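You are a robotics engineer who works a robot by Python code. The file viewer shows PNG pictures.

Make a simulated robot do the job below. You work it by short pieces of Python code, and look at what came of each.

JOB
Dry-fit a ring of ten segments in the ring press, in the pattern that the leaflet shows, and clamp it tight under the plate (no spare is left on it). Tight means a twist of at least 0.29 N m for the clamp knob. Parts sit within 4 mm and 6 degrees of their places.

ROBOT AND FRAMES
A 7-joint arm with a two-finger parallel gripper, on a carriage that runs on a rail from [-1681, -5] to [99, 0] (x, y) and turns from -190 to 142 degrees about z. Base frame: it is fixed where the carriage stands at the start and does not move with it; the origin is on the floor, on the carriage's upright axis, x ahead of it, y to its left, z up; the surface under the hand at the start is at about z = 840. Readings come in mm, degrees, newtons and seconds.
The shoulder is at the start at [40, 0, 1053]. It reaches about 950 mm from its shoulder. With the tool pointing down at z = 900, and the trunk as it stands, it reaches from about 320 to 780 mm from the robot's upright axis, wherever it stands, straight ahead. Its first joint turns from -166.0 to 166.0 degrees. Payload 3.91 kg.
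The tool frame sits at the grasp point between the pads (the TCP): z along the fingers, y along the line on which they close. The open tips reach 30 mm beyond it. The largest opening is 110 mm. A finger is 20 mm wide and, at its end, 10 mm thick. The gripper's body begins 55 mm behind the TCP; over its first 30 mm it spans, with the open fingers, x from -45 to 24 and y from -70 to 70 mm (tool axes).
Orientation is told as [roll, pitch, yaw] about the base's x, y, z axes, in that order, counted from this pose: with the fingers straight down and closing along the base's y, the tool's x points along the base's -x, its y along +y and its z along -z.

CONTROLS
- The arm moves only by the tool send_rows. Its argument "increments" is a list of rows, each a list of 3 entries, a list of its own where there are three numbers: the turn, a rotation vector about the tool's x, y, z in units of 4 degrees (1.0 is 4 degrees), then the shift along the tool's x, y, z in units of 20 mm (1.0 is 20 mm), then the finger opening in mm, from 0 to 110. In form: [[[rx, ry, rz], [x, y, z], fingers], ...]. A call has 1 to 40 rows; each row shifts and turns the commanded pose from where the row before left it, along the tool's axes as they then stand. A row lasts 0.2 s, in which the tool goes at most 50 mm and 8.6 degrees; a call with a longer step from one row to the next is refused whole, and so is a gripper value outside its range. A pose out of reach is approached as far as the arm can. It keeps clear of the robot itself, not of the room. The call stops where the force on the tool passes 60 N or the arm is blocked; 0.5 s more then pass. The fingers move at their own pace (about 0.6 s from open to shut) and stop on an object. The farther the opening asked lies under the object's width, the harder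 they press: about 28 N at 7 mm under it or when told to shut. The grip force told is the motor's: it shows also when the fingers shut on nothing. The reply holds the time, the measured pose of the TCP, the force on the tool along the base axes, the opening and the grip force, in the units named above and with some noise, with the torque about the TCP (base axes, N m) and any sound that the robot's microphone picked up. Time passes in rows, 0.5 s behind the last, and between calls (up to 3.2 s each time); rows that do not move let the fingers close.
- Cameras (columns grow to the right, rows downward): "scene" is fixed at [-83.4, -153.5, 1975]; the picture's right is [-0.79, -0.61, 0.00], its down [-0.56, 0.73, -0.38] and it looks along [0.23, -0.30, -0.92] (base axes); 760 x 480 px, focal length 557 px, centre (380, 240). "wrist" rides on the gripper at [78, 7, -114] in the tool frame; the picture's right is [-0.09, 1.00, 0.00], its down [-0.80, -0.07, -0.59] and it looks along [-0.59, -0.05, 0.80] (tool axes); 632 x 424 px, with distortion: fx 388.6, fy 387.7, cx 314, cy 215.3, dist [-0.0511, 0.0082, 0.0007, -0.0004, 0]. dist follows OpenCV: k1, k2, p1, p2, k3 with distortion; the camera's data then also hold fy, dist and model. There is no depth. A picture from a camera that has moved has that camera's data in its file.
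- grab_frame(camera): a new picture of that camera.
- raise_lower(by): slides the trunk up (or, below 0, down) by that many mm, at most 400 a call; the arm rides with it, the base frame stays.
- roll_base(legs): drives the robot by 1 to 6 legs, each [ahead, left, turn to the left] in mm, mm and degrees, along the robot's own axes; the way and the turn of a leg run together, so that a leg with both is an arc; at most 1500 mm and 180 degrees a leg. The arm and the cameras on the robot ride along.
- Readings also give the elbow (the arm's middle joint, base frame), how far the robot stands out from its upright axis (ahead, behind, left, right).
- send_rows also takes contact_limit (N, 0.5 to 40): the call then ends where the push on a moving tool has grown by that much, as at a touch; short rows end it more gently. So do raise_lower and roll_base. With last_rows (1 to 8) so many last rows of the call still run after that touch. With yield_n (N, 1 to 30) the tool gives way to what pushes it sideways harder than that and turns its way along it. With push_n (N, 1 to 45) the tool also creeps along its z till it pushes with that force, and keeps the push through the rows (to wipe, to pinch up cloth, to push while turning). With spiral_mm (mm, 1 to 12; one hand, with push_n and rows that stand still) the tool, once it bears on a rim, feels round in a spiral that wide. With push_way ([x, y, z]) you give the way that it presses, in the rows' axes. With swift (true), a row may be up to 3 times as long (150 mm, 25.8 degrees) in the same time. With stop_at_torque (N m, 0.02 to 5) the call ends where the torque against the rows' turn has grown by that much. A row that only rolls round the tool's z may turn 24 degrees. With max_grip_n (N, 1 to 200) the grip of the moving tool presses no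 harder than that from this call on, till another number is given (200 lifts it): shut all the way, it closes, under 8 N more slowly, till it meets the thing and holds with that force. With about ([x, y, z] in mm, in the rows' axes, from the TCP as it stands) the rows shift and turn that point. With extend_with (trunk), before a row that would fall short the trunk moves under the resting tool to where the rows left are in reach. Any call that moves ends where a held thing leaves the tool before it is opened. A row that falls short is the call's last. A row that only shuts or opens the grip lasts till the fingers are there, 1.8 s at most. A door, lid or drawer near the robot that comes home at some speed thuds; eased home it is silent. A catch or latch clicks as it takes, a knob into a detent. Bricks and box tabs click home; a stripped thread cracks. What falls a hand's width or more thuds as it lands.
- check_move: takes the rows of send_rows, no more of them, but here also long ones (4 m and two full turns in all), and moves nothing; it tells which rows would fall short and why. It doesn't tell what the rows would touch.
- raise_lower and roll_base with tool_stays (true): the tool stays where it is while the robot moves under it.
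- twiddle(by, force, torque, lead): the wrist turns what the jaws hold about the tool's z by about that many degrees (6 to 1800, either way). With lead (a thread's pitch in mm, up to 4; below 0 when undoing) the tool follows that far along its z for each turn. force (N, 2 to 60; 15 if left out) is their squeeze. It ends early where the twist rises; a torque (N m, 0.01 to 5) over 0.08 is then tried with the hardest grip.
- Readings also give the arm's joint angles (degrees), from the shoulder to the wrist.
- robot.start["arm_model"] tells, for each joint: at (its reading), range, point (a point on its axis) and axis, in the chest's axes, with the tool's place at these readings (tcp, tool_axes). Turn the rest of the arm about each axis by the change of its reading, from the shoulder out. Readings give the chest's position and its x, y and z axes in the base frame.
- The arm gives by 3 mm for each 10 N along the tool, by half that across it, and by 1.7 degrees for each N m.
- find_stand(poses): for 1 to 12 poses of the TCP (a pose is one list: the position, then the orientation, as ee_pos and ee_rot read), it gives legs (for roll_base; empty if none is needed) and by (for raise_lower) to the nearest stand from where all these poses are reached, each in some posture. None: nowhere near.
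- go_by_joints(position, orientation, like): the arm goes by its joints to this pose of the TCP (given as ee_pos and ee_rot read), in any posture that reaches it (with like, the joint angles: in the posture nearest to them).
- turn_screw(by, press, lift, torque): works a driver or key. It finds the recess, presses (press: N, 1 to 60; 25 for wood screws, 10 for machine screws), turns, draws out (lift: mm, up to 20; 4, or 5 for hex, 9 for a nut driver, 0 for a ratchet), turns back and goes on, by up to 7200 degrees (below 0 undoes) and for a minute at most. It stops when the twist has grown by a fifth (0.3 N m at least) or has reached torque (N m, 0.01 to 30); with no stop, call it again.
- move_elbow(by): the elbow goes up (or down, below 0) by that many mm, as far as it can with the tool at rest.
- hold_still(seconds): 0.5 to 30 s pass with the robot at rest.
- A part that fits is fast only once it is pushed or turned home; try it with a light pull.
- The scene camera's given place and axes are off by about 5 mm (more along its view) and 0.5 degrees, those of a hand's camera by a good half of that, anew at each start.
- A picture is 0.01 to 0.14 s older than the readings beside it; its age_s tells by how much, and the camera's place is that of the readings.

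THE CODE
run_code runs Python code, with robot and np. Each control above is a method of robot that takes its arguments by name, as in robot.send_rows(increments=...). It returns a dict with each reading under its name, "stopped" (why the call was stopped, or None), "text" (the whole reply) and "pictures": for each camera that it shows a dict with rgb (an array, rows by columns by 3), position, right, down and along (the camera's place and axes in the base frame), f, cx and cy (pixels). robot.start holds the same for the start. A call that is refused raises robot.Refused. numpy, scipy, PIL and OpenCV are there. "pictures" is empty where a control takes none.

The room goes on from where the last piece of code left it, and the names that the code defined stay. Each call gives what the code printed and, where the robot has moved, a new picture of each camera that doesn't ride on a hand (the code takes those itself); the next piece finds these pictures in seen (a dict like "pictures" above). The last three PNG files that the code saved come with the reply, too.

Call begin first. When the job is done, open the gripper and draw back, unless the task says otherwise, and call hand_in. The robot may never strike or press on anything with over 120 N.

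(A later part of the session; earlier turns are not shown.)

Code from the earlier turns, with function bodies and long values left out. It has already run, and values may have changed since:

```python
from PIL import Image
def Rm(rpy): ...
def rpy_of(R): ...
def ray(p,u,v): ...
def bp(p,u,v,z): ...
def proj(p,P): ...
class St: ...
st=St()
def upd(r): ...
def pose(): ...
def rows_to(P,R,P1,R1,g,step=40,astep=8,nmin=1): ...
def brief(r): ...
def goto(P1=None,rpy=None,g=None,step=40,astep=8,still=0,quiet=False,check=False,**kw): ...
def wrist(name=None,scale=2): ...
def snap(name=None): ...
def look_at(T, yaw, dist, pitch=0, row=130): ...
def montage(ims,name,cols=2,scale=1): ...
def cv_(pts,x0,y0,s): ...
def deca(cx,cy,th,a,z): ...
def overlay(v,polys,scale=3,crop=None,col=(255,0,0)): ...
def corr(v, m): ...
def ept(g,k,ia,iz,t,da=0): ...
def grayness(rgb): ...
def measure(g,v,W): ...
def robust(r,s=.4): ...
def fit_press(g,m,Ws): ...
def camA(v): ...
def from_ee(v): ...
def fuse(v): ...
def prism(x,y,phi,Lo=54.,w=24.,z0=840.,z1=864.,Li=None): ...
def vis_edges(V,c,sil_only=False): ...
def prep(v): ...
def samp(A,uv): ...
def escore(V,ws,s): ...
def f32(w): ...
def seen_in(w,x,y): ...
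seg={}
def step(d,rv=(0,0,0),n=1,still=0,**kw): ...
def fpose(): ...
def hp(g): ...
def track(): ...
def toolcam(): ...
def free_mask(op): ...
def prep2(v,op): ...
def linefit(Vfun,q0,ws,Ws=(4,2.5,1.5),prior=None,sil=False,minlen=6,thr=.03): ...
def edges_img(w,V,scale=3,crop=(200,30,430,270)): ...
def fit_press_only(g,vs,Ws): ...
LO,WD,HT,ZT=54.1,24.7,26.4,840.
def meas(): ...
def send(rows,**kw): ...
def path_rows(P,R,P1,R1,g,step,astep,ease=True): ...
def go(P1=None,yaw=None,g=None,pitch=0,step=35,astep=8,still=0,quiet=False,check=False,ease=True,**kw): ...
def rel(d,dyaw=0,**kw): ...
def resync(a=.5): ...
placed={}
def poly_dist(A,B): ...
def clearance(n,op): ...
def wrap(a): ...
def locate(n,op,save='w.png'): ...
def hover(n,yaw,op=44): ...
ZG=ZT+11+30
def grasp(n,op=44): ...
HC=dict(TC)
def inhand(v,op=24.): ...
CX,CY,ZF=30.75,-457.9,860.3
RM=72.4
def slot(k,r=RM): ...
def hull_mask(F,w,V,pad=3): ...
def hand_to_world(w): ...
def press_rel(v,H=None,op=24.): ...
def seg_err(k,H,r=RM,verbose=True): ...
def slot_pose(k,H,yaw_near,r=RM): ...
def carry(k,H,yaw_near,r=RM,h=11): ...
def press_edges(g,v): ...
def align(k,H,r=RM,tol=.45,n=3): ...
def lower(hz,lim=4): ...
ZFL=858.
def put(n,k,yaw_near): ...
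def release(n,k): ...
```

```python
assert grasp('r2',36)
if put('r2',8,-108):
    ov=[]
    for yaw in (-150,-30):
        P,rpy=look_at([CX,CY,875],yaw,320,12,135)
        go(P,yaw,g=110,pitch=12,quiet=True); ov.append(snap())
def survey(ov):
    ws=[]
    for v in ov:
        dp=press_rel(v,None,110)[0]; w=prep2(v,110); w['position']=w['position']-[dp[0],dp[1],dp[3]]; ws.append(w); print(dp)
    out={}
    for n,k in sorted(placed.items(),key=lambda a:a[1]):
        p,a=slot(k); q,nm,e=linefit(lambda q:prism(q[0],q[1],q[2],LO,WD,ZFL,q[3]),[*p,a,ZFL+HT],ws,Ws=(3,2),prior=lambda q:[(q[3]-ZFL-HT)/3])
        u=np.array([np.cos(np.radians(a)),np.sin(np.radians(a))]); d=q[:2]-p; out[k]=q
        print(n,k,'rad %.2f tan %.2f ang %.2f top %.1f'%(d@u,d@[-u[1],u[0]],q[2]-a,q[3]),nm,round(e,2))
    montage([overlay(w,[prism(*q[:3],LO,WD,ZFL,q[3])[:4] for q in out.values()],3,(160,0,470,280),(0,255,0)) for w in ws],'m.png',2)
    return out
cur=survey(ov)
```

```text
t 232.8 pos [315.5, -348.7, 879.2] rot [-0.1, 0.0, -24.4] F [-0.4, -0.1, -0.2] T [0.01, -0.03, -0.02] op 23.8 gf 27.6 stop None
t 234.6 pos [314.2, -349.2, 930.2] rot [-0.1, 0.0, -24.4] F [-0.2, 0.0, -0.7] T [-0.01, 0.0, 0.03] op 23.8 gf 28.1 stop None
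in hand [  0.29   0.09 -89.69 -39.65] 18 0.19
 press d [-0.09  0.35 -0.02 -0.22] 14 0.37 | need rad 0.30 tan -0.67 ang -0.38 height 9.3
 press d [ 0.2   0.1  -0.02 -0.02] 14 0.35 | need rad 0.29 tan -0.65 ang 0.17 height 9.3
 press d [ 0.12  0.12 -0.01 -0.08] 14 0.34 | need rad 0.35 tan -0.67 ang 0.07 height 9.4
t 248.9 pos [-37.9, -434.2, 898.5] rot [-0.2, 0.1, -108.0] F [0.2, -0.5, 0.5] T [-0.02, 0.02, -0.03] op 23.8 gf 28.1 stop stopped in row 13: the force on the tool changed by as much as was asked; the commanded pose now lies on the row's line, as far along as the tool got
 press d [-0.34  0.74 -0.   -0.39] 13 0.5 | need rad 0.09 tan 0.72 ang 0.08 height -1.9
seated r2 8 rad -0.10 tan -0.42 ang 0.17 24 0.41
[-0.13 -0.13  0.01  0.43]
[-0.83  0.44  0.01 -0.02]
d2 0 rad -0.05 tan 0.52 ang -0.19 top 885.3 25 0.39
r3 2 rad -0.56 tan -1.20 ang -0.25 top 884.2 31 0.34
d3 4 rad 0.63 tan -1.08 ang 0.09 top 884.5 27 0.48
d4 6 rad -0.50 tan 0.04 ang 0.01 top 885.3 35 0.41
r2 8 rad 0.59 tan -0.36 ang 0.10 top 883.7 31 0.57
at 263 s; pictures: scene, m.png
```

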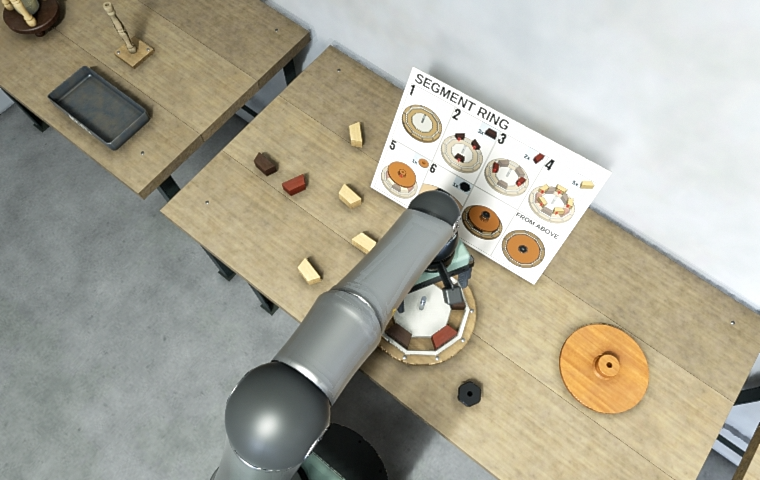

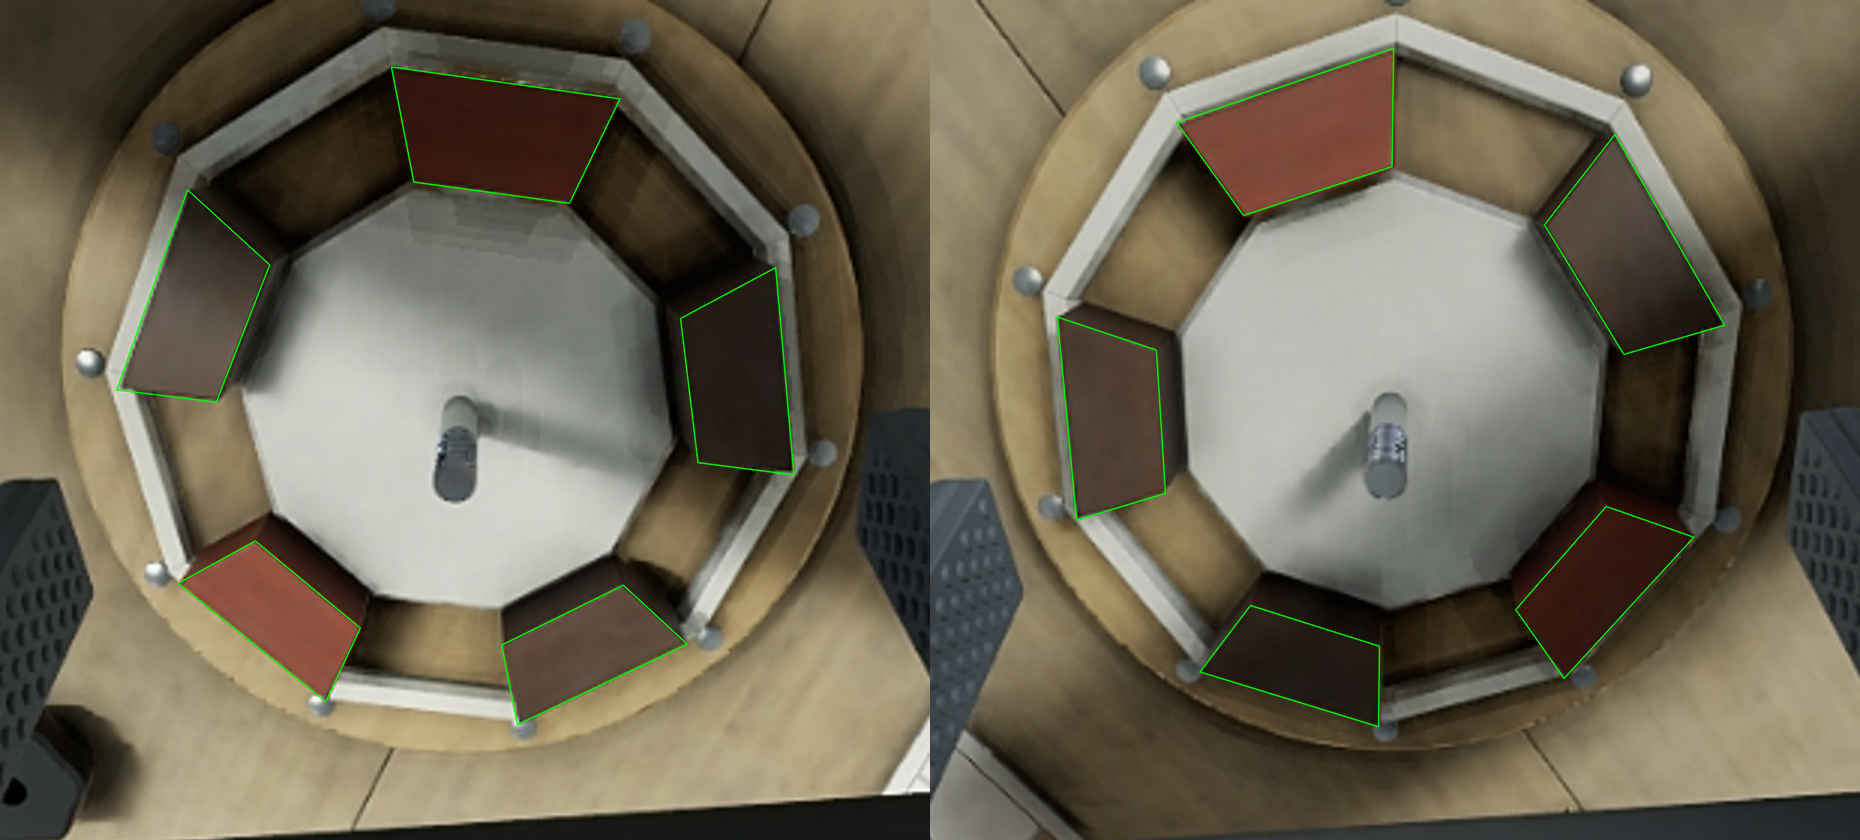

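```python
def put_light(n,k,yaw_near,toff=0.):
    H=inhand(snap()); assert abs(H[0])<3 and abs(H[1])<1.2 and abs(abs(H[2])-90)<2.5,H
    H[1]=(H[1]-.0)/2; H[2]=(H[2]+90*st.sign-.2)/2; st.H=H
    _,a=slot(k); u=np.array([np.cos(np.radians(a)),np.sin(np.radians(a))]); t=np.array([-u[1],u[0]]); OUT=9
    r=carry(k,H,yaw_near,r=RM+OUT,h=30)
    if r['stopped']: return False
    err,da,hz=seg_err(k,H,RM+OUT); assert np.linalg.norm(err)<4
    r=rel([*(err+toff*t),-2],da if abs(da)>.4 else 0,step=2)
    r=rel([0,0,-(hz-2-7.5)],step=2.5,ease=False,contact_limit=3); 
    if r['stopped']: print('STOP going down',r['text']); return False
    err,da,hz=seg_err(k,H,RM+OUT); assert np.linalg.norm(err)<4 and hz>5.5
    d=err+toff*t-u*(OUT-.2)
    r=rel([*d,0],step=1.2,ease=False,contact_limit=5); brief(r)
    err,da,hz=seg_err(k,H); st.imgm=st.img3
    if abs(err@u)>.8:
        if r['stopped'] or abs(err@u)>2.5: print('not in'); Image.fromarray(st.img3).save('w.png'); return False
        rel([*(u*(err@u)*.8),0],step=1,ease=False,contact_limit=5); err,da,hz=seg_err(k,H)
    r=lower(hz+3.5,5)
    err,da,hz=seg_err(k,H)
    if hz>-1.0: print('not down',hz); Image.fromarray(st.img3).save('w.png'); return False
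    release(n,k); return True
seg['y3'][:3]=[213,-501,91]
ok=hover('y3',0,44)
assert ok and grasp('y3',44)
if put_light('y3',1,-36,-.3):
    montage([st.imgm[:560,300:960],st.img4],'w.png',2)
```

```text
y3 fit [ 211.78 -502.52   92.29] moved [-1.22 -1.52  1.29] edges 19 rms 0.4
ok True clear (74.2, 'y2') [90.2, 35.9, 25.7, 99.6, -19.5, 48.9, -56.8]
t 271.5 pos [211.8, -502.0, 881.8] rot [0.1, -0.3, 2.1] F [-0.8, -0.4, -0.4] T [-0.01, -0.01, 0.0] op 24.1 gf 28.1 stop None
t 273.3 pos [212.2, -504.0, 930.0] rot [0.1, -0.3, 2.1] F [-0.1, 0.5, 0.2] T [-0.02, 0.03, -0.03] op 24.1 gf 28.4 stop None
in hand [ -0.71   0.81  89.58 -39.89] 19 0.5
 press d [-0.    1.13  0.01 -0.05] 6 0.38 | need rad 1.31 tan 1.05 ang 0.14 height 29.7
 press d [-0.18  0.99 -0.01 -0.08] 6 0.56 | need rad 0.15 tan 0.70 ang 0.18 height 8.4
t 287.0 pos [72.8, -397.9, 909.3] rot [0.0, 0.0, -35.8] F [0.6, -0.1, 0.6] T [-0.04, 0.02, -0.02] op 24.1 gf 28.1 stop None
 press d [-0.7   1.18  0.01  0.06] 9 0.67 | need rad -1.03 tan -0.60 ang 0.18 height 8.9
 press d [-1.16  0.63  0.02  0.12] 8 0.43 | need rad 0.18 tan 0.20 ang 0.23 height 8.6
t 291.3 pos [72.2, -398.1, 899.0] rot [0.0, -0.1, -35.9] F [-0.1, 0.4, 0.1] T [0.01, -0.01, -0.01] op 24.1 gf 28.3 stop stopped in row 11: the force on the tool changed by as much as was asked; the commanded pose now lies on the row's line, as far along as the tool got
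 press d [-0.79  1.72  0.02 -0.09] 9 0.61 | need rad 0.45 tan -0.35 ang 0.13 height -1.3
seated y3 1 rad -0.91 tan -0.26 ang -0.14 20 0.41
at 297 s; pictures: scene, w.png
```

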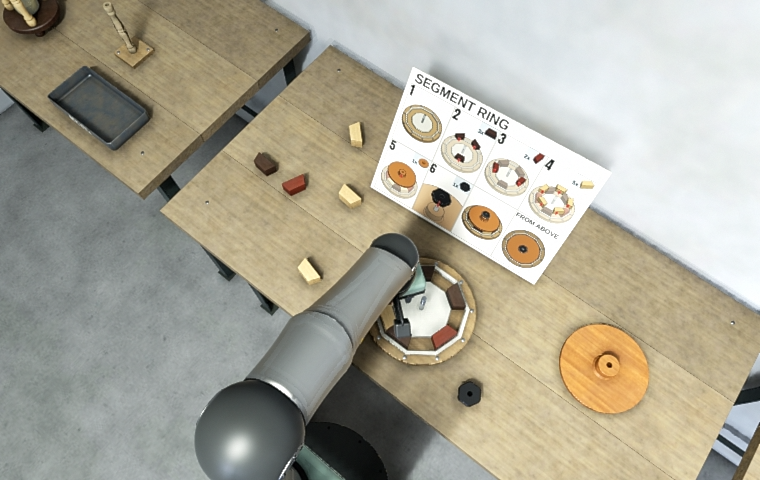

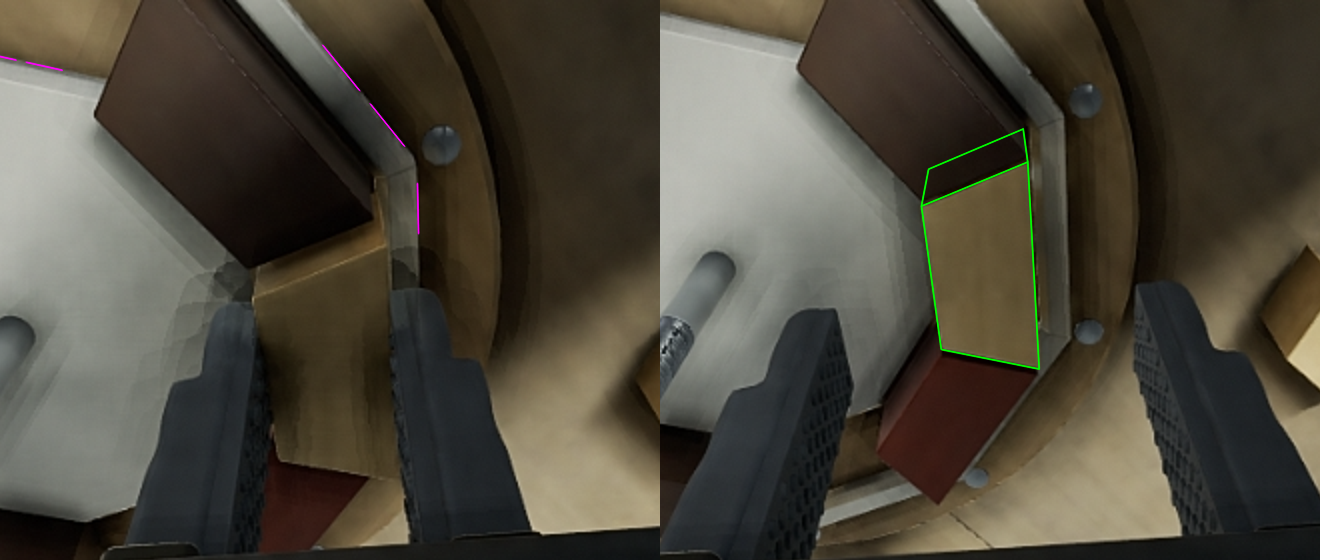

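```python
def inhand(v,op=24.):
    w=prep2(v,op)
    for k_ in ('position','right','down','along'): w[k_]=HC[k_]
    zb=ZT-(st.zg+ZG)/2-.3; q0=np.array([0,0,90.*st.sign,zb])
    Vf=lambda q:prism(q[0],q[1],q[2],LO,WD,q[3],q[3]+HT)
    q,k,e=linefit(Vf,q0,[w],Ws=(5,3,2),prior=lambda q:[(q[3]-zb)/.4,(q[1]-.1)/.3,(q[2]-90*st.sign)/.5])
    print('in hand',q,k,round(e,2)); st.img2=edges_img(w,Vf(q),2,(150,0,480,280))
    return q
ok=hover('y5',5,44)
assert ok and grasp('y5',44)
if put_light('y5',9,36,.1):
    montage([st.img,st.img2,st.imgm[:560,300:960],st.img4],'w.png',2)
```

```text
y5 fit [ 172.31 -340.17   99.38] moved [-0.69 -2.17  4.38] edges 18 rms 0.16
ok True clear (51.2, 'y4') [94.6, 16.5, 29.0, 131.7, -14.4, 34.8, -59.8]
t 306.0 pos [171.5, -341.3, 881.4] rot [-0.2, 0.1, 9.7] F [-0.2, 0.4, -0.8] T [-0.01, -0.01, 0.0] op 23.8 gf 28.0 stop None
t 307.9 pos [172.1, -339.7, 929.6] rot [-0.2, 0.1, 9.7] F [-0.4, 1.2, 0.1] T [-0.01, 0.02, 0.03] op 23.8 gf 28.1 stop None
in hand [ -0.52  -0.    90.16 -41.01] 19 0.38
 press d [-0.68 -0.77 -0.01 -0.04] 6 0.45 | need rad 0.19 tan 1.39 ang 0.07 height 30.4
 press d [-0.85 -1.23 -0.01  0.03] 6 0.63 | need rad 0.24 tan -0.65 ang 0.01 height 7.1
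t 321.7 pos [-10.9, -399.1, 909.6] rot [0.2, 0.0, 35.9] F [-0.9, -0.3, 0.7] T [0.0, 0.0, 0.0] op 23.8 gf 28.6 stop None
 press d [-0.2  -0.6  -0.03  0.23] 7 0.53 | need rad -0.87 tan 0.47 ang -0.01 height 7.6
 press d [-0.98 -0.55 -0.04  0.17] 9 0.54 | need rad 0.00 tan 0.60 ang 0.00 height 7.6
t 326.1 pos [-11.4, -400.8, 897.9] rot [0.1, 0.1, 36.0] F [-0.5, 0.0, 0.5] T [-0.02, -0.03, 0.02] op 23.8 gf 27.9 stop stopped in row 12: the force on the tool changed by as much as was asked; the commanded pose now lies on the row's line, as far along as the tool got
 press d [-1.29 -0.85 -0.05 -0.29] 9 0.67 | need rad 0.69 tan 0.28 ang -0.07 height -3.1
seated y5 9 rad -0.67 tan 0.25 ang -0.10 20 0.35
at 332 s; pictures: scene, w.png
```

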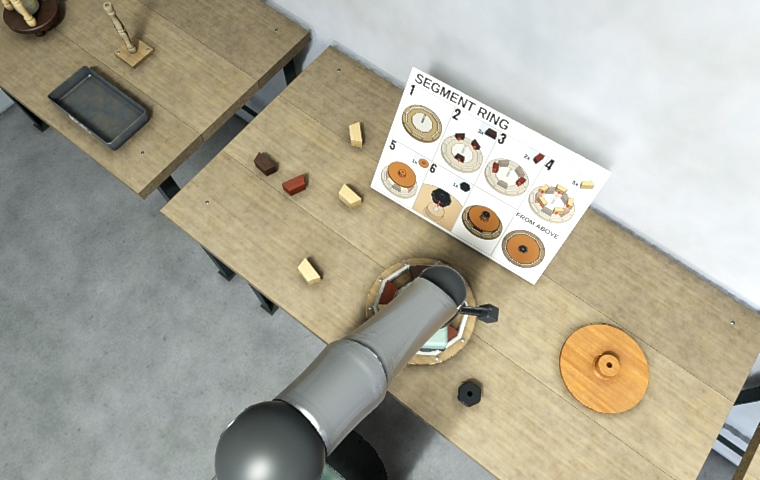

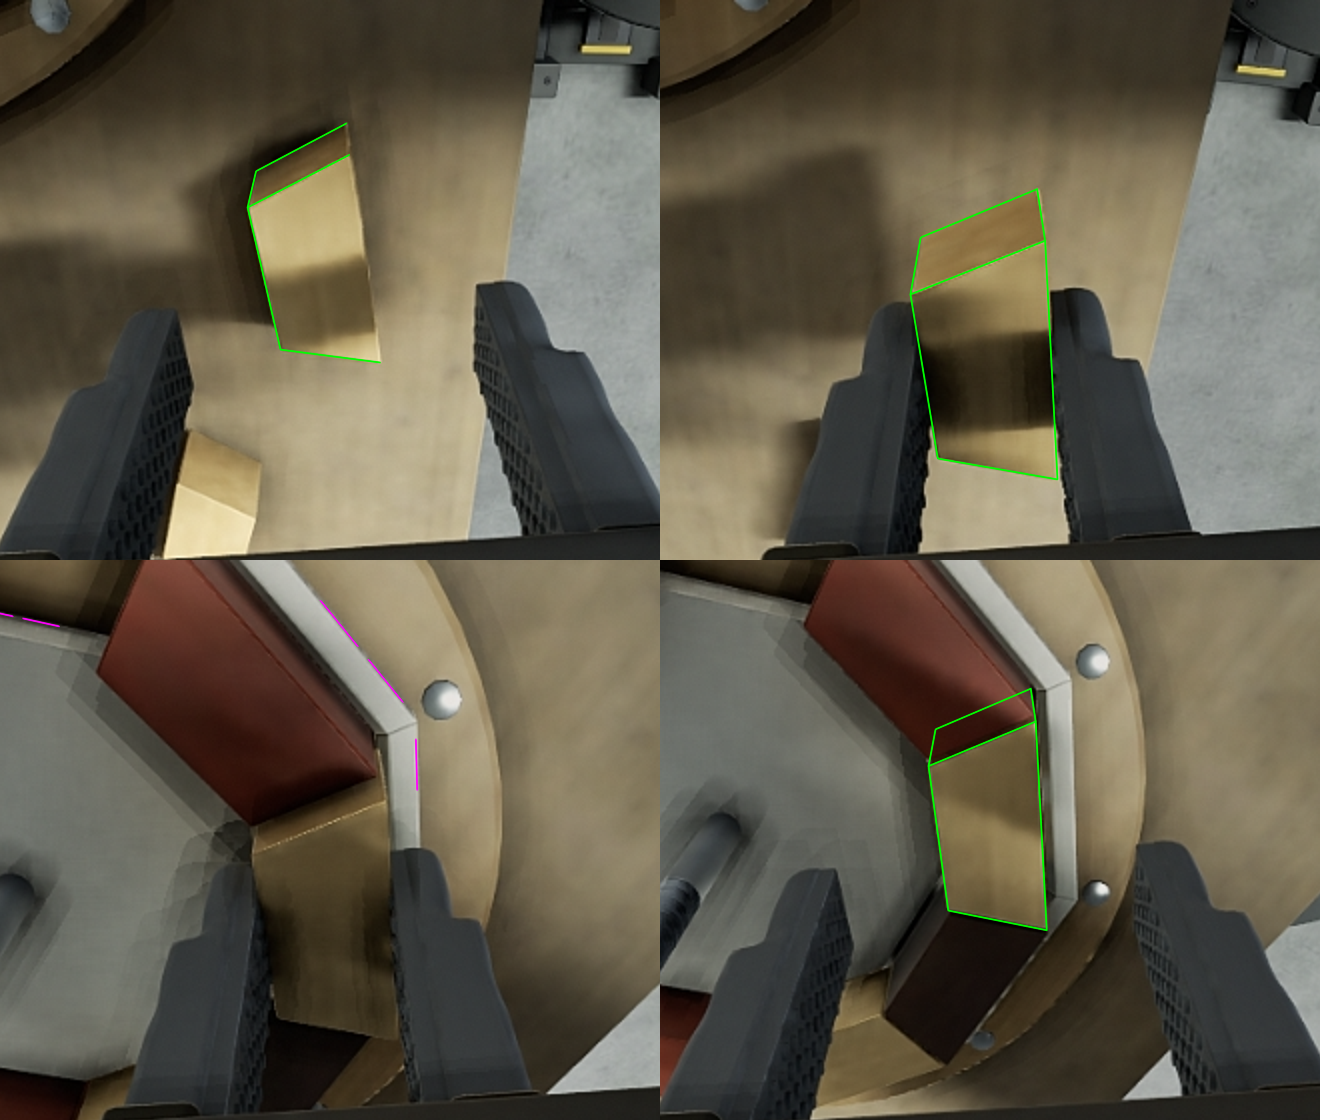

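```python
ok=hover('y4',-14,44)
assert ok and grasp('y4',44)
if put_light('y4',5,0,-.5):
    montage([st.img,st.img2,st.imgm[:560,300:960],st.img4],'w.png',2)
```

```text
y4 fit [ 265.8  -375.45  255.3 ] moved [-0.6   1.62 -0.48] edges 23 rms 0.19
ok True clear (99, '') [77.6, 24.7, 22.3, 117.8, -14.4, 40.1, -31.7]
t 340.9 pos [265.4, -375.4, 881.4] rot [-0.1, 0.1, -14.7] F [0.7, -0.1, 0.5] T [-0.01, -0.01, 0.01] op 23.8 gf 27.7 stop None
t 342.8 pos [265.5, -374.7, 929.9] rot [-0.1, 0.1, -14.7] F [-0.3, 0.4, 0.1] T [0.02, -0.01, 0.01] op 23.8 gf 27.8 stop None
in hand [  1.01   0.37 -90.27 -41.03] 18 0.39
 press d [-0.62 -0.41 -0.01 -0.08] 4 0.29 | need rad -0.86 tan 0.00 ang -0.18 height 30.3
 press d [ 0.03 -0.1  -0.   -0.11] 5 0.46 | need rad 1.06 tan 0.56 ang -0.18 height 7.3
t 357.2 pos [29.5, -529.8, 908.6] rot [0.0, -0.1, 0.4] F [0.8, 0.6, -0.2] T [0.01, 0.0, -0.02] op 23.8 gf 28.6 stop None
 press d [-0.57  0.28 -0.02 -0.2 ] 5 0.53 | need rad -0.42 tan 0.01 ang -0.17 height 7.2
t 360.6 pos [29.2, -531.9, 898.0] rot [-0.1, -0.2, 0.4] F [0.2, 1.1, 0.3] T [0.01, -0.05, 0.01] op 23.8 gf 28.2 stop stopped in row 11: the force on the tool changed by as much as was asked; the commanded pose now lies on the row's line, as far along as the tool got
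 press d [-0.24 -1.08 -0.03  0.04] 4 0.54 | need rad -0.32 tan 0.33 ang -0.19 height -3.0
seated y4 5 rad 0.49 tan 0.00 ang 0.26 20 0.25
at 366 s; pictures: scene, w.png
```

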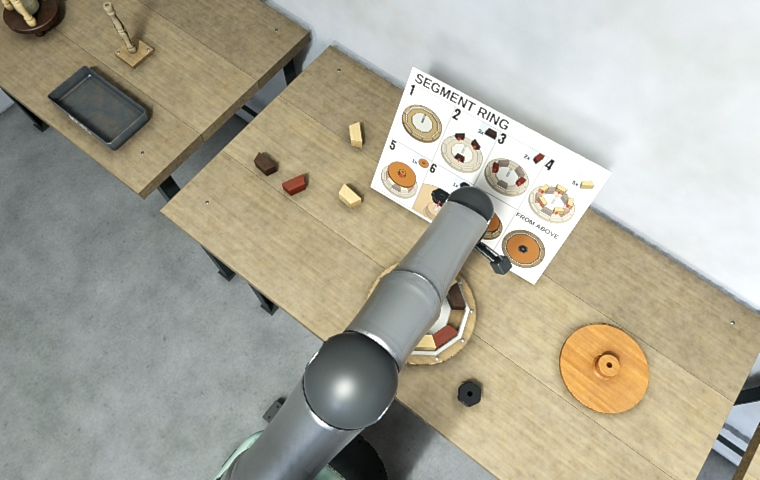

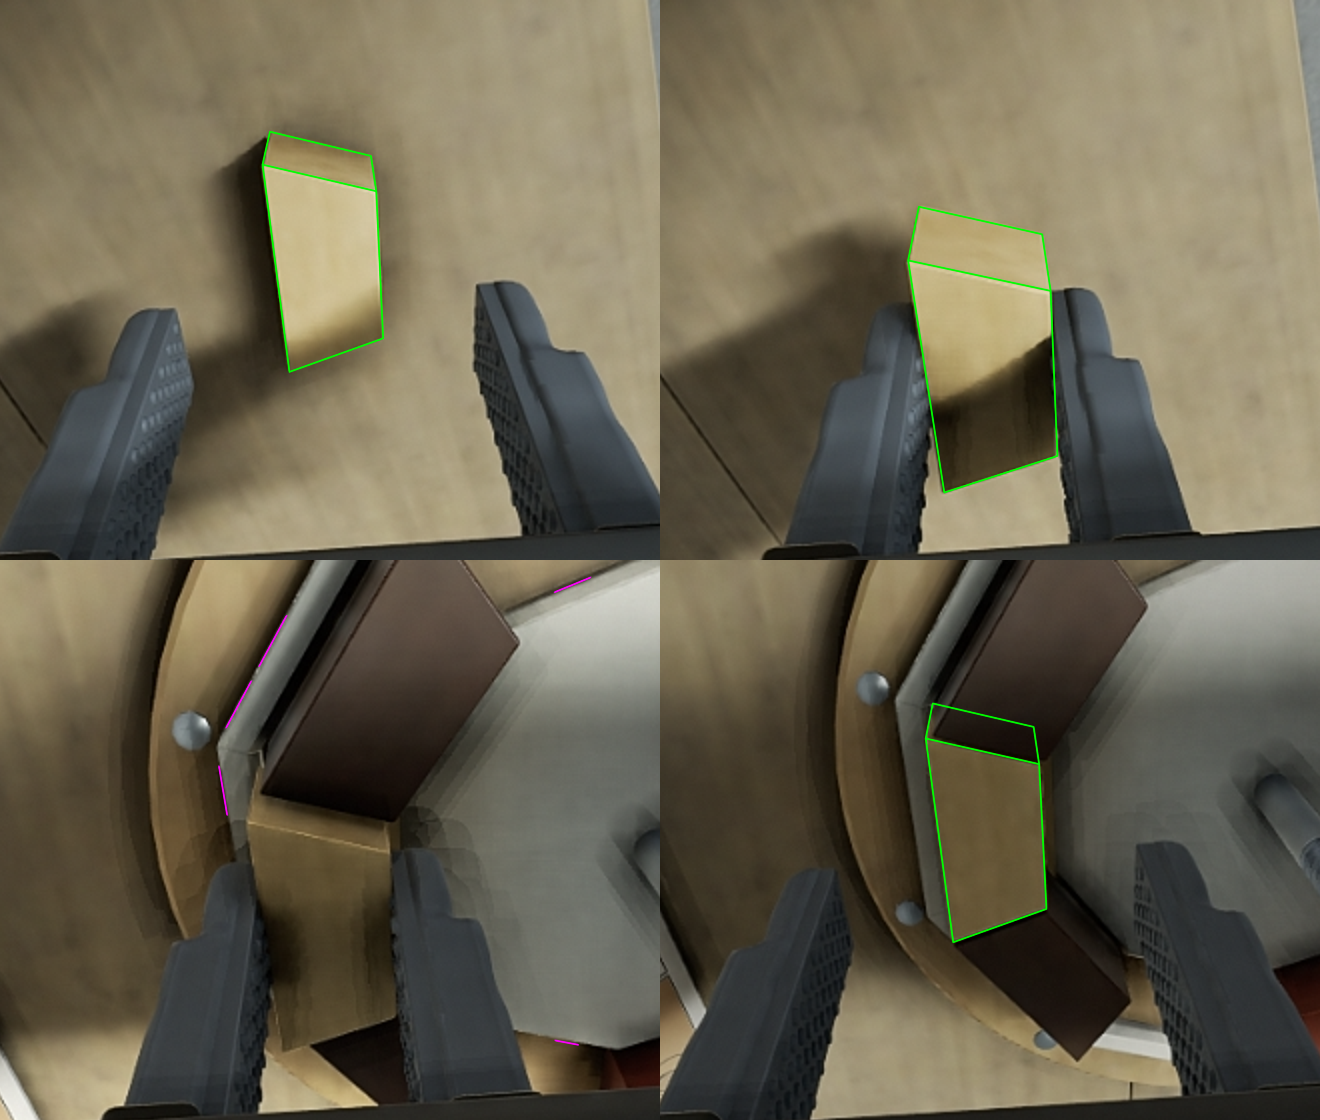

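```python
go([150,-500,1000],-90,quiet=True)
ok=hover('y2',-187,44)
assert ok and grasp('y2',44)
if put_light('y2',3,-108,-1.):
    montage([st.img,st.img2,st.imgm[:560,300:960],st.img4],'w.png',2)
print(robot.find_stand(poses=[[404,-708,881,0,0,-45],[404,-708,990,0,0,-45],[-40,-480,899,0,0,-72],[-40,-480,1000,0,0,-72]]))
```

```text
y2 fit [ 311.97 -567.86  262.56] moved [-0.67  1.59 -0.54] edges 24 rms 0.44
ok True clear (80.2, 'r1') [56.0, 47.8, -14.3, 74.2, 12.4, 59.6, 114.7]
t 379.7 pos [311.6, -568.1, 882.3] rot [-0.1, 0.0, 172.6] F [-0.3, 0.4, -0.7] T [0.02, 0.02, 0.0] op 24.1 gf 27.8 stop None
t 381.7 pos [311.6, -569.0, 930.6] rot [-0.1, 0.0, 172.6] F [0.5, -0.5, -0.2] T [-0.01, 0.0, 0.02] op 24.1 gf 27.9 stop None
in hand [ -0.45   0.21  89.77 -41.57] 19 0.34
 press d [1.5  0.49 0.02 0.1 ] 3 0.71 | need rad 0.93 tan -0.67 ang -0.15 height 30.2
 press d [ 0.6   0.2   0.01 -0.03] 2 0.27 | need rad -0.02 tan 1.83 ang -0.20 height 6.3
t 396.7 pos [98.8, -480.4, 908.9] rot [0.1, 0.1, -107.6] F [0.2, -1.0, -0.3] T [-0.01, 0.02, 0.01] op 24.1 gf 27.5 stop None
 press d [0.95 0.71 0.03 0.01] 5 0.53 | need rad 0.49 tan 0.57 ang -0.12 height 6.1
t 400.1 pos [99.9, -480.3, 899.5] rot [0.1, 0.0, -107.6] F [0.7, -0.2, -0.2] T [0.02, 0.03, -0.02] op 24.1 gf 28.2 stop stopped in row 11: the force on the tool changed by as much as was asked; the commanded pose now lies on the row's line, as far along as the tool got
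 press d [0.34 0.59 0.03 0.04] 5 0.42 | need rad -0.43 tan 1.13 ang -0.16 height -3.1
seated y2 3 rad 0.45 tan -0.81 ang -0.34 18 0.29
{'stopped': None, 'text': 'legs: None\nby: None', 'legs': None, 'by': None, 'pictures': {}}
at 406 s; pictures: scene, w.png
```

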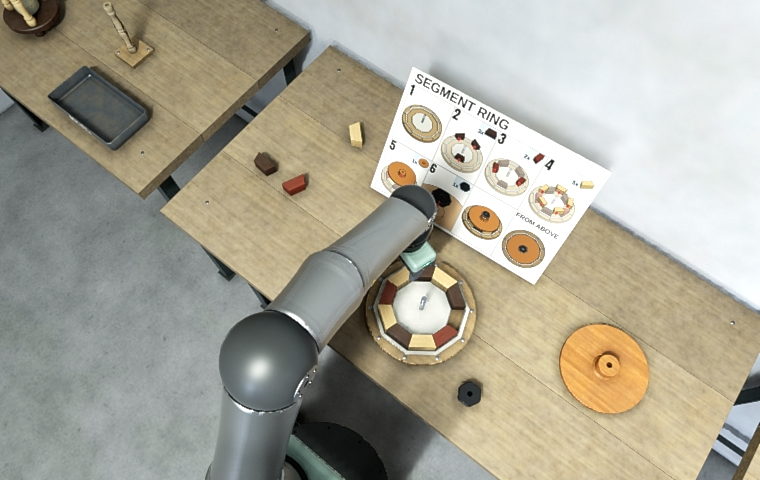

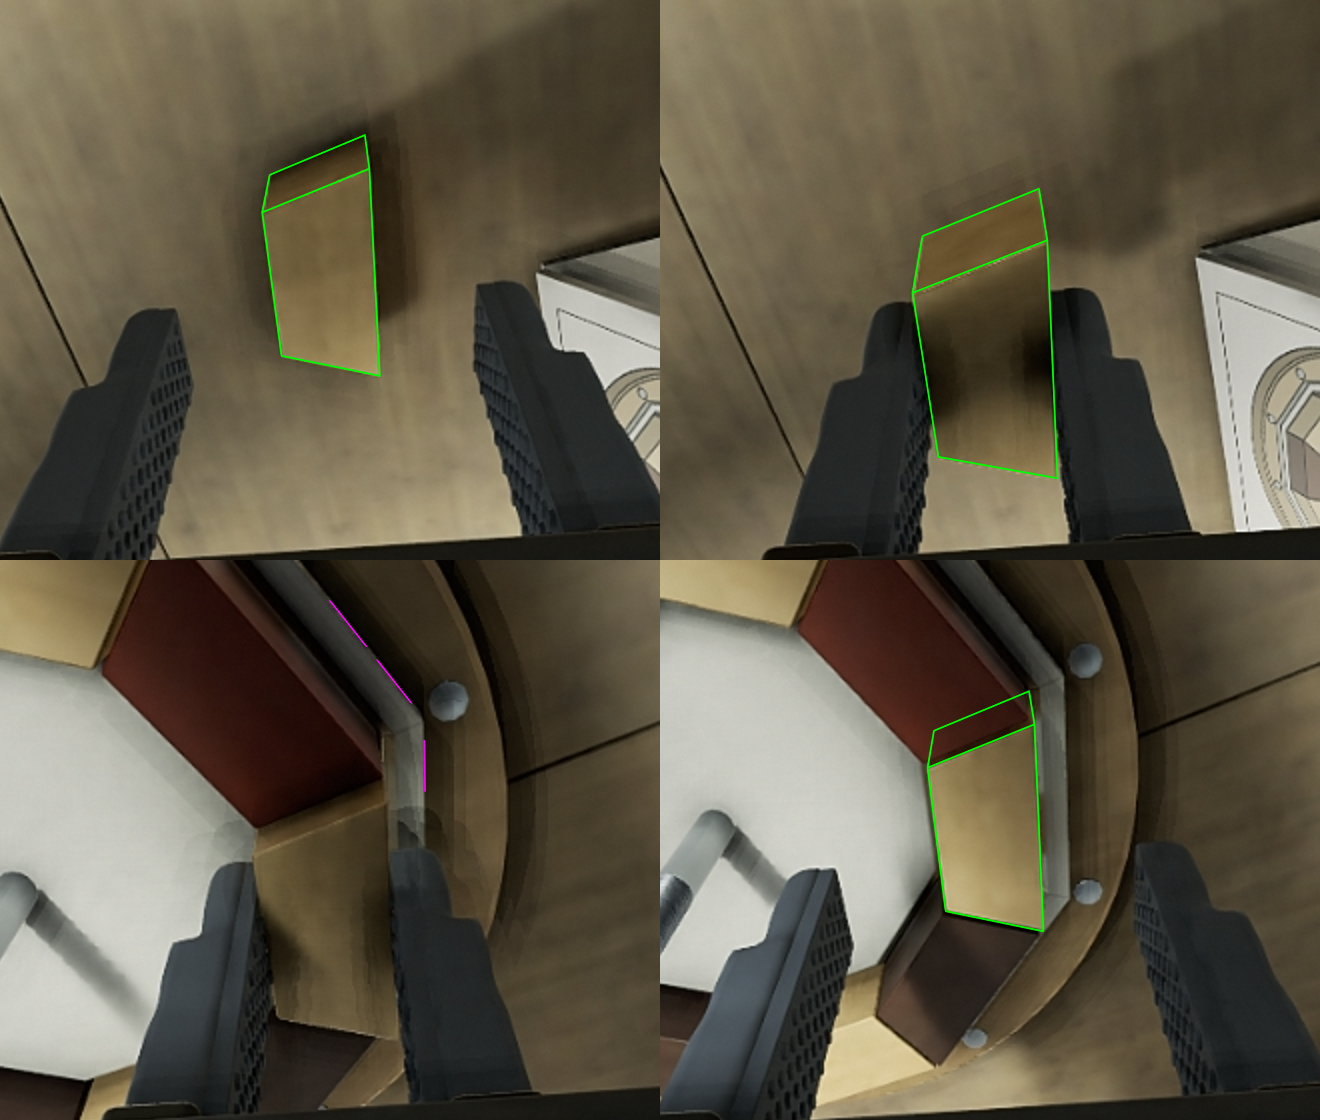

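```python
for ps in ([[404,-708,881,0,0,-45]],[[404,-708,881,0,0,-45],[404,-708,930,0,0,-45]],[[404,-708,881,0,-12,-45],[404,-708,930,0,-12,-45]],[[404,-708,881,0,-20,-45],[404,-708,930,0,-20,-45]],[[404,-708,881,0,-28,-45],[404,-708,930,0,-28,-45]]):
    print(ps,robot.find_stand(poses=ps)['text'])
print(st.r['text'])
print(go([404,-708,930],-45,check=True))
```

```text
[[404, -708, 881, 0, 0, -45]] legs: None
by: None
[[404, -708, 881, 0, 0, -45], [404, -708, 930, 0, 0, -45]] legs: None
by: None
[[404, -708, 881, 0, -12, -45], [404, -708, 930, 0, -12, -45]] legs: [[103.9, 0.3, 0.0], [0.0, 0.0, -30.0]]
by: 0.0
[[404, -708, 881, 0, -20, -45], [404, -708, 930, 0, -20, -45]] legs: [[103.9, 0.3, 0.0], [0.0, 0.0, -15.0]]
by: 0.0
[[404, -708, 881, 0, -28, -45], [404, -708, 930, 0, -28, -45]] legs: [[103.9, 0.3, 0.0], [0.0, 0.0, -15.0]]
by: 0.0
t: 405.9
ee_pos: [100.5, -479.2, 999.4]
ee_rot: [0.1, 0.0, -107.6]
force: [-0.3, -0.7, 0.1]
torque: [0.0, 0.0, 0.0]
opening: 59.8
grasp_force: 0.1
joint angles: [80.1, 21.5, -3.5, 105.7, 1.7, 52.8, 23.3]
elbow: [69.0, -172.3, 1389.6]
joints allow a turn about the tool's z of: [200.0, -230.0]
trunk travel left (down, up): [-498.0, 92.0]
robot x, y, heading: [0.3, 0.8, 0.2]
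stands out: [310.0, 1891.0, 220.0, 529.0]
chest position: [0.1, 0.3, 1052.5]
chest axes: [[1.0, 0.0, 0.0], [0.0, 1.0, -0.0001], [0.0, 0.0001, 1.0]]
would fall short: row 12, 13, 14, 15 (row 12: the arm is stretched; short by 16.0 mm and 2.0 degrees; no clear posture reaches the last pose from here; with extend_with the robot looks for a place from which the rows are in reach)
at 406 s; pictures: scene
```

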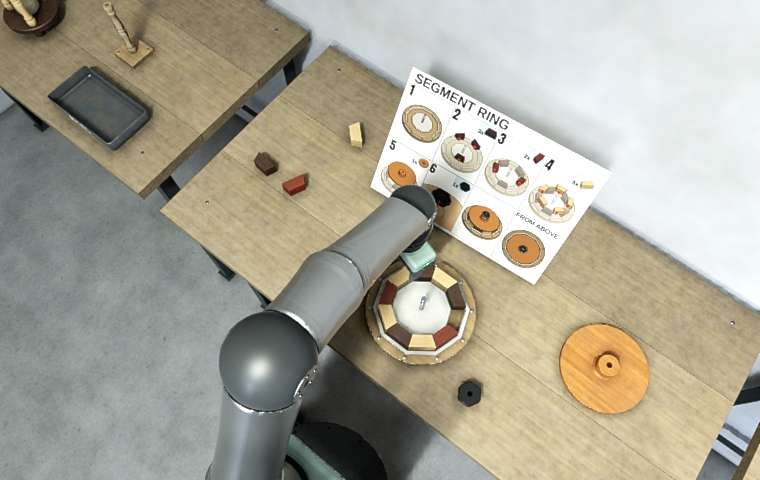

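```python
go([220,-450,1080],-60,quiet=True)
r=upd(robot.roll_base(legs=[[95,0,0],[0,0,-60]],tool_stays=True,contact_limit=15)); print(r['text'])
st.cP,st.cR=meas()
r=upd(robot.raise_lower(by=45,tool_stays=True)); brief(r); st.cP,st.cR=meas()
for P in ([404,-708,925],[404,-708,881],[404,-708,990]):
    print(P,go(P,-45,check=True))
```

```text
t: 419.2
ee_pos: [215.9, -451.0, 1081.7]
ee_rot: [-0.4, 0.2, -60.7]
force: [0.0, -0.3, -0.7]
torque: [0.05, 0.0, -0.01]
opening: 59.8
grasp_force: 0.0
joint angles: [46.2, 10.1, 33.8, 109.8, -6.9, 62.0, -9.3]
elbow: [108.4, -134.9, 1420.1]
trunk travel left (down, up): [-498.0, 92.0]
robot x, y, heading: [93.9, -1.3, -60.4]
stands out: [500.0, 1077.0, 243.0, 1789.0]
chest position: [97.3, -0.9, 1053.3]
chest axes: [[0.4928, -0.8701, 0.0], [0.8701, 0.4928, 0.0], [-0.0001, 0.0, 1.0]]
t 420.6 pos [216.1, -450.9, 1081.6] rot [-0.4, 0.2, -60.8] F [-0.7, 0.7, 0.3] T [-0.02, 0.03, -0.01] op 59.8 gf 0.1 stop None
[404, -708, 925] every row is in reach
[404, -708, 881] every row is in reach
[404, -708, 990] every row is in reach
at 421 s; pictures: scene
```

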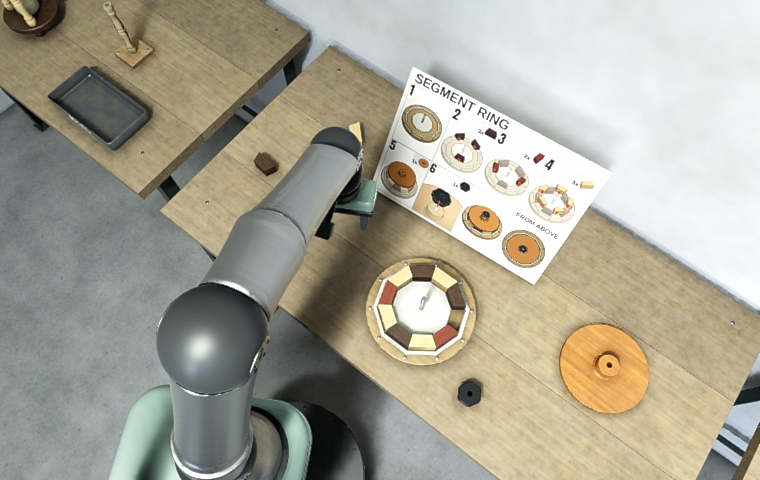

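```python
go([410,-560,990],-45); print(resync(.7))
r=go([406,-705,960],-45,step=20,contact_limit=8); print(resync(.7),r['joint angles'])
r=go([404,-708,925],-45,step=10,contact_limit=8); print(resync(.5),r['joint angles'])
q,k,e=locate('y1',60)
Image.fromarray(overlay(prep2(snap(),60),[prism(*q,LO,WD,ZT,ZT+HT)[:4]],2,None,(0,255,0))).save('w.png')
```

```text
t 423.0 pos [410.2, -561.3, 989.1] rot [-0.3, 0.0, -45.1] F [-0.5, 0.1, -0.1] T [-0.01, 0.01, 0.02] op 59.8 gf 0.0 stop None
(array([ 0.54, -0.37, -1.29]), array([-0.19,  0.18, -0.13]))
t 429.6 pos [405.5, -704.3, 958.8] rot [0.4, -0.1, -45.0] F [-0.6, 0.0, 0.5] T [-0.02, -0.02, 0.0] op 59.8 gf 0.0 stop None
(array([-0.67,  0.07, -0.8 ]), array([ 0.13, -0.33, -0.05])) [13.4, 71.3, 28.2, 31.2, -26.7, 80.9, -14.4]
t 431.9 pos [404.6, -705.7, 924.5] rot [0.0, 0.1, -44.7] F [-0.2, 0.2, 0.3] T [-0.01, -0.02, 0.03] op 59.8 gf 0.2 stop None
(array([ 0.8 ,  1.92, -0.83]), array([0.06, 0.04, 0.31])) [13.4, 73.7, 27.4, 31.8, -26.9, 77.9, -14.7]
y1 fit [ 402.6  -703.56  224.97] moved [-1.86  4.59  0.27] edges 24 rms 0.16
at 433 s; pictures: scene, w.png
```

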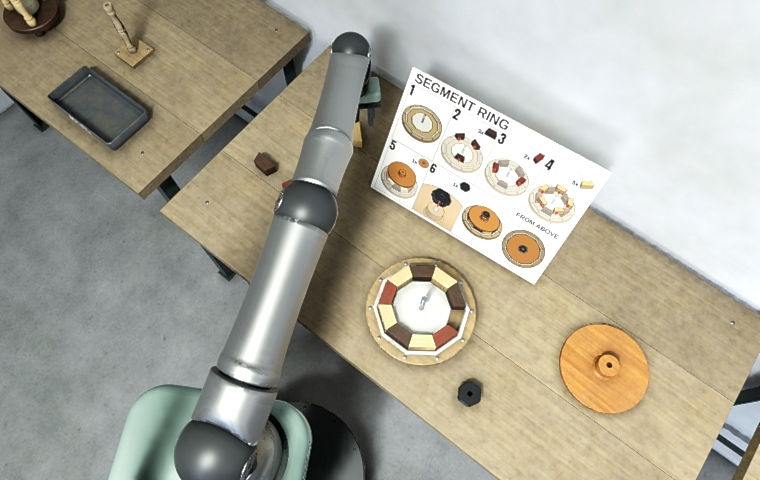

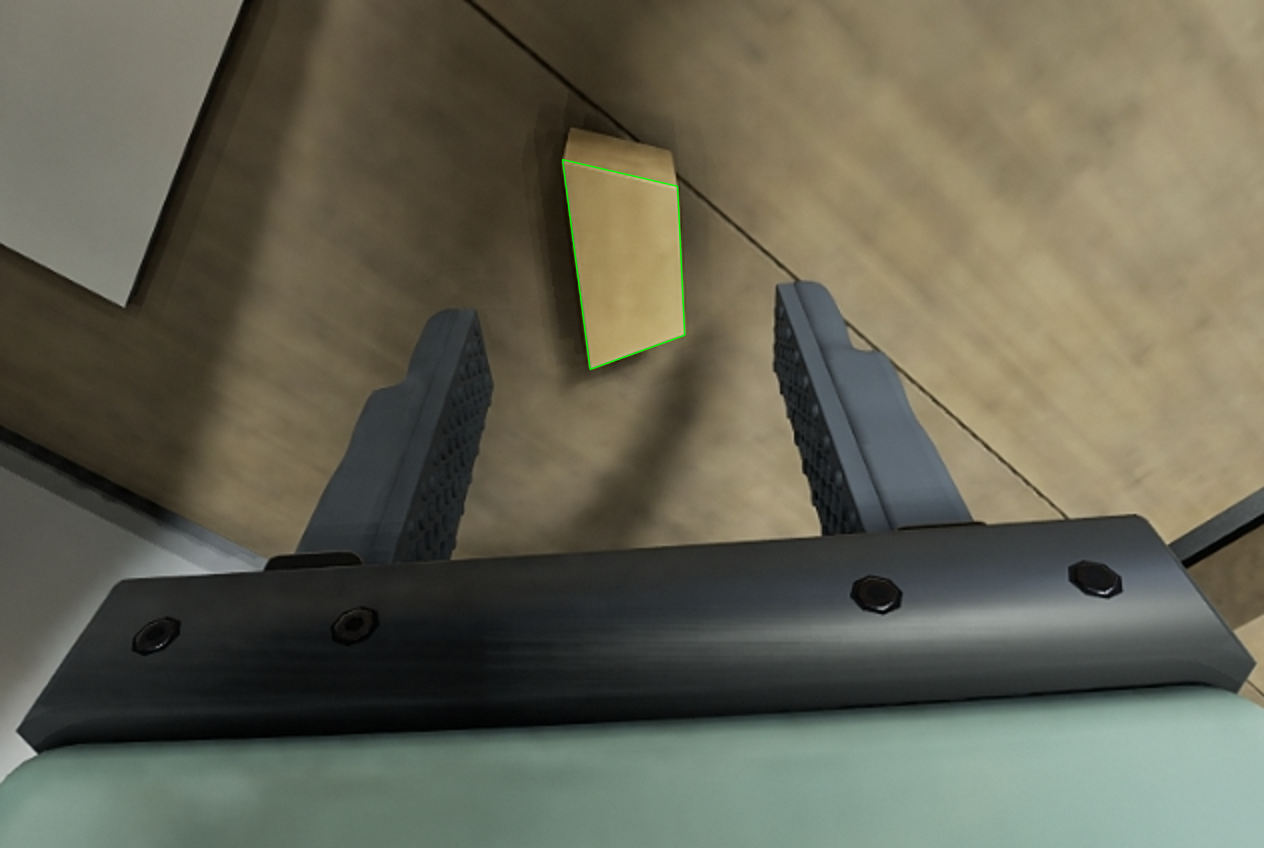

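```python
seg['y1'][:3]=q
assert grasp('y1',44)
go([410,-560,1000],-45,quiet=True); resync()
P,rpy=look_at([CX,CY,875],-72,330,0,100)
go(P,-72,quiet=True); resync()
v=snap(); H=inhand(v); d,nm,e,w,im=press_rel(v,H); print(d,nm,e)
w=prep2(v,24); 
for k in (6,8):
    p,a=slot(k); q,nm,e=linefit(lambda q:prism(*q,LO,WD,ZFL,ZFL+HT),[*p,a],[w],Ws=(3,2))
    u=np.array([np.cos(np.radians(a)),np.sin(np.radians(a))]); dd=q[:2]-p-d[:2]; print(k,dd@u,dd@[-u[1],u[0]],q[2]-a,nm,e)
Image.fromarray(im).save('w.png')
```

```text
t 437.2 pos [402.5, -704.1, 881.8] rot [-0.1, 0.1, -45.2] F [-0.2, -0.1, -0.4] T [0.01, 0.0, 0.03] op 23.8 gf 27.8 stop None
t 439.1 pos [402.6, -703.9, 929.6] rot [-0.1, 0.0, -45.2] F [-0.4, 0.3, -0.1] T [0.01, 0.04, 0.04] op 23.8 gf 28.2 stop None
in hand [  0.92   0.2  -90.11 -41.45] 18 0.68
[0.17 0.85 0.   0.1 ] 8 0.3408699589407956
6 0.022708322055912836 0.19091405699390793 0.1178733863140593 11 0.16108973907124666
8 0.4823148358797879 -0.04779188559705881 -0.5959722241930479 11 0.5561377612705202
at 445 s; pictures: scene, w.png
```

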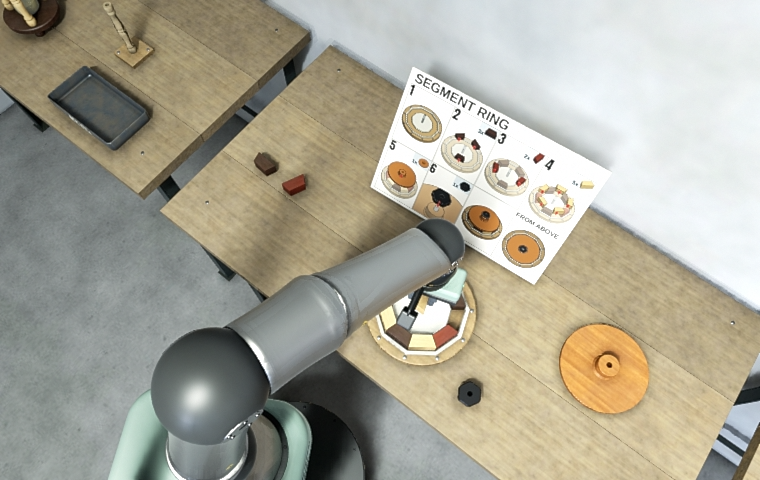

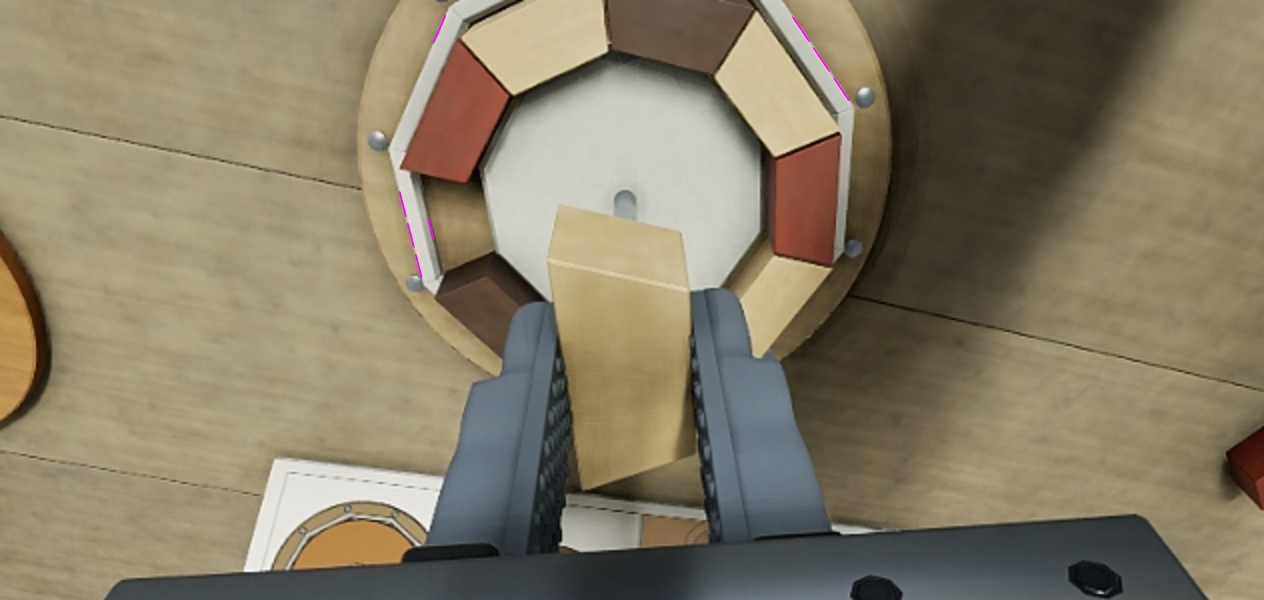

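```python
go([-20,-470,1000],-72,quiet=True)
if put_light('y1',7,-72,0.):
    montage([st.imgm[:560,300:960],st.img4],'w.png',2)
    ov=[]
    for yaw in (-150,-30):
        P,rpy=look_at([CX,CY,875],yaw,320,12,135)
        go(P,yaw,g=110,pitch=12,quiet=True); ov.append(snap())
    cur=survey(ov)
```

```text
in hand [  1.1    0.19 -90.16 -41.48] 16 0.68
 press d [-0.27  0.51 -0.01 -0.01] 3 0.29 | need rad -0.99 tan -1.17 ang -0.02 height 28.9
 press d [-0.03  0.01  0.01 -0.  ] 2 0.25 | need rad 0.18 tan 0.96 ang -0.08 height 9.1
t 458.0 pos [-38.8, -480.5, 911.0] rot [0.2, 0.3, -71.7] F [0.2, 0.4, -0.4] T [0.01, 0.01, -0.02] op 23.8 gf 28.4 stop None
 press d [-0.05 -0.28  0.01  0.04] 3 0.15 | need rad 0.06 tan -1.00 ang -0.06 height 8.9
t 461.5 pos [-39.3, -479.7, 899.2] rot [0.1, 0.2, -71.7] F [0.8, -0.6, 0.9] T [-0.02, 0.0, -0.02] op 23.8 gf 28.3 stop stopped in row 12: the force on the tool changed by as much as was asked; the commanded pose now lies on the row's line, as far along as the tool got
 press d [-0.64  0.62 -0.02 -0.07] 3 0.39 | need rad -0.02 tan -0.55 ang -0.15 height -3.0
seated y1 7 rad 0.30 tan -0.18 ang 0.47 19 0.54
[0.18 0.27 0.01 0.01]
[-0.3   0.21  0.    0.01]
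d2 0 rad 0.03 tan -0.31 ang 0.10 top 884.2 20 0.65
y3 1 rad -0.74 tan 0.04 ang 0.24 top 885.0 28 0.34
r3 2 rad -1.07 tan -0.55 ang -0.37 top 888.8 30 0.68
y2 3 rad 0.36 tan -0.59 ang 0.27 top 885.5 24 0.3
d3 4 rad 0.24 tan 0.76 ang -0.17 top 886.7 26 0.69
y4 5 rad -0.37 tan -0.44 ang -0.04 top 887.1 32 0.48
d4 6 rad -0.70 tan -0.18 ang -0.22 top 885.9 33 0.55
y1 7 rad 0.41 tan 0.21 ang 0.02 top 884.0 22 0.33
r2 8 rad 0.86 tan 1.46 ang -0.15 top 884.1 27 0.52
y5 9 rad -0.66 tan 0.45 ang -0.27 top 884.9 25 0.27
at 476 s; pictures: scene, w.png, m.png
```

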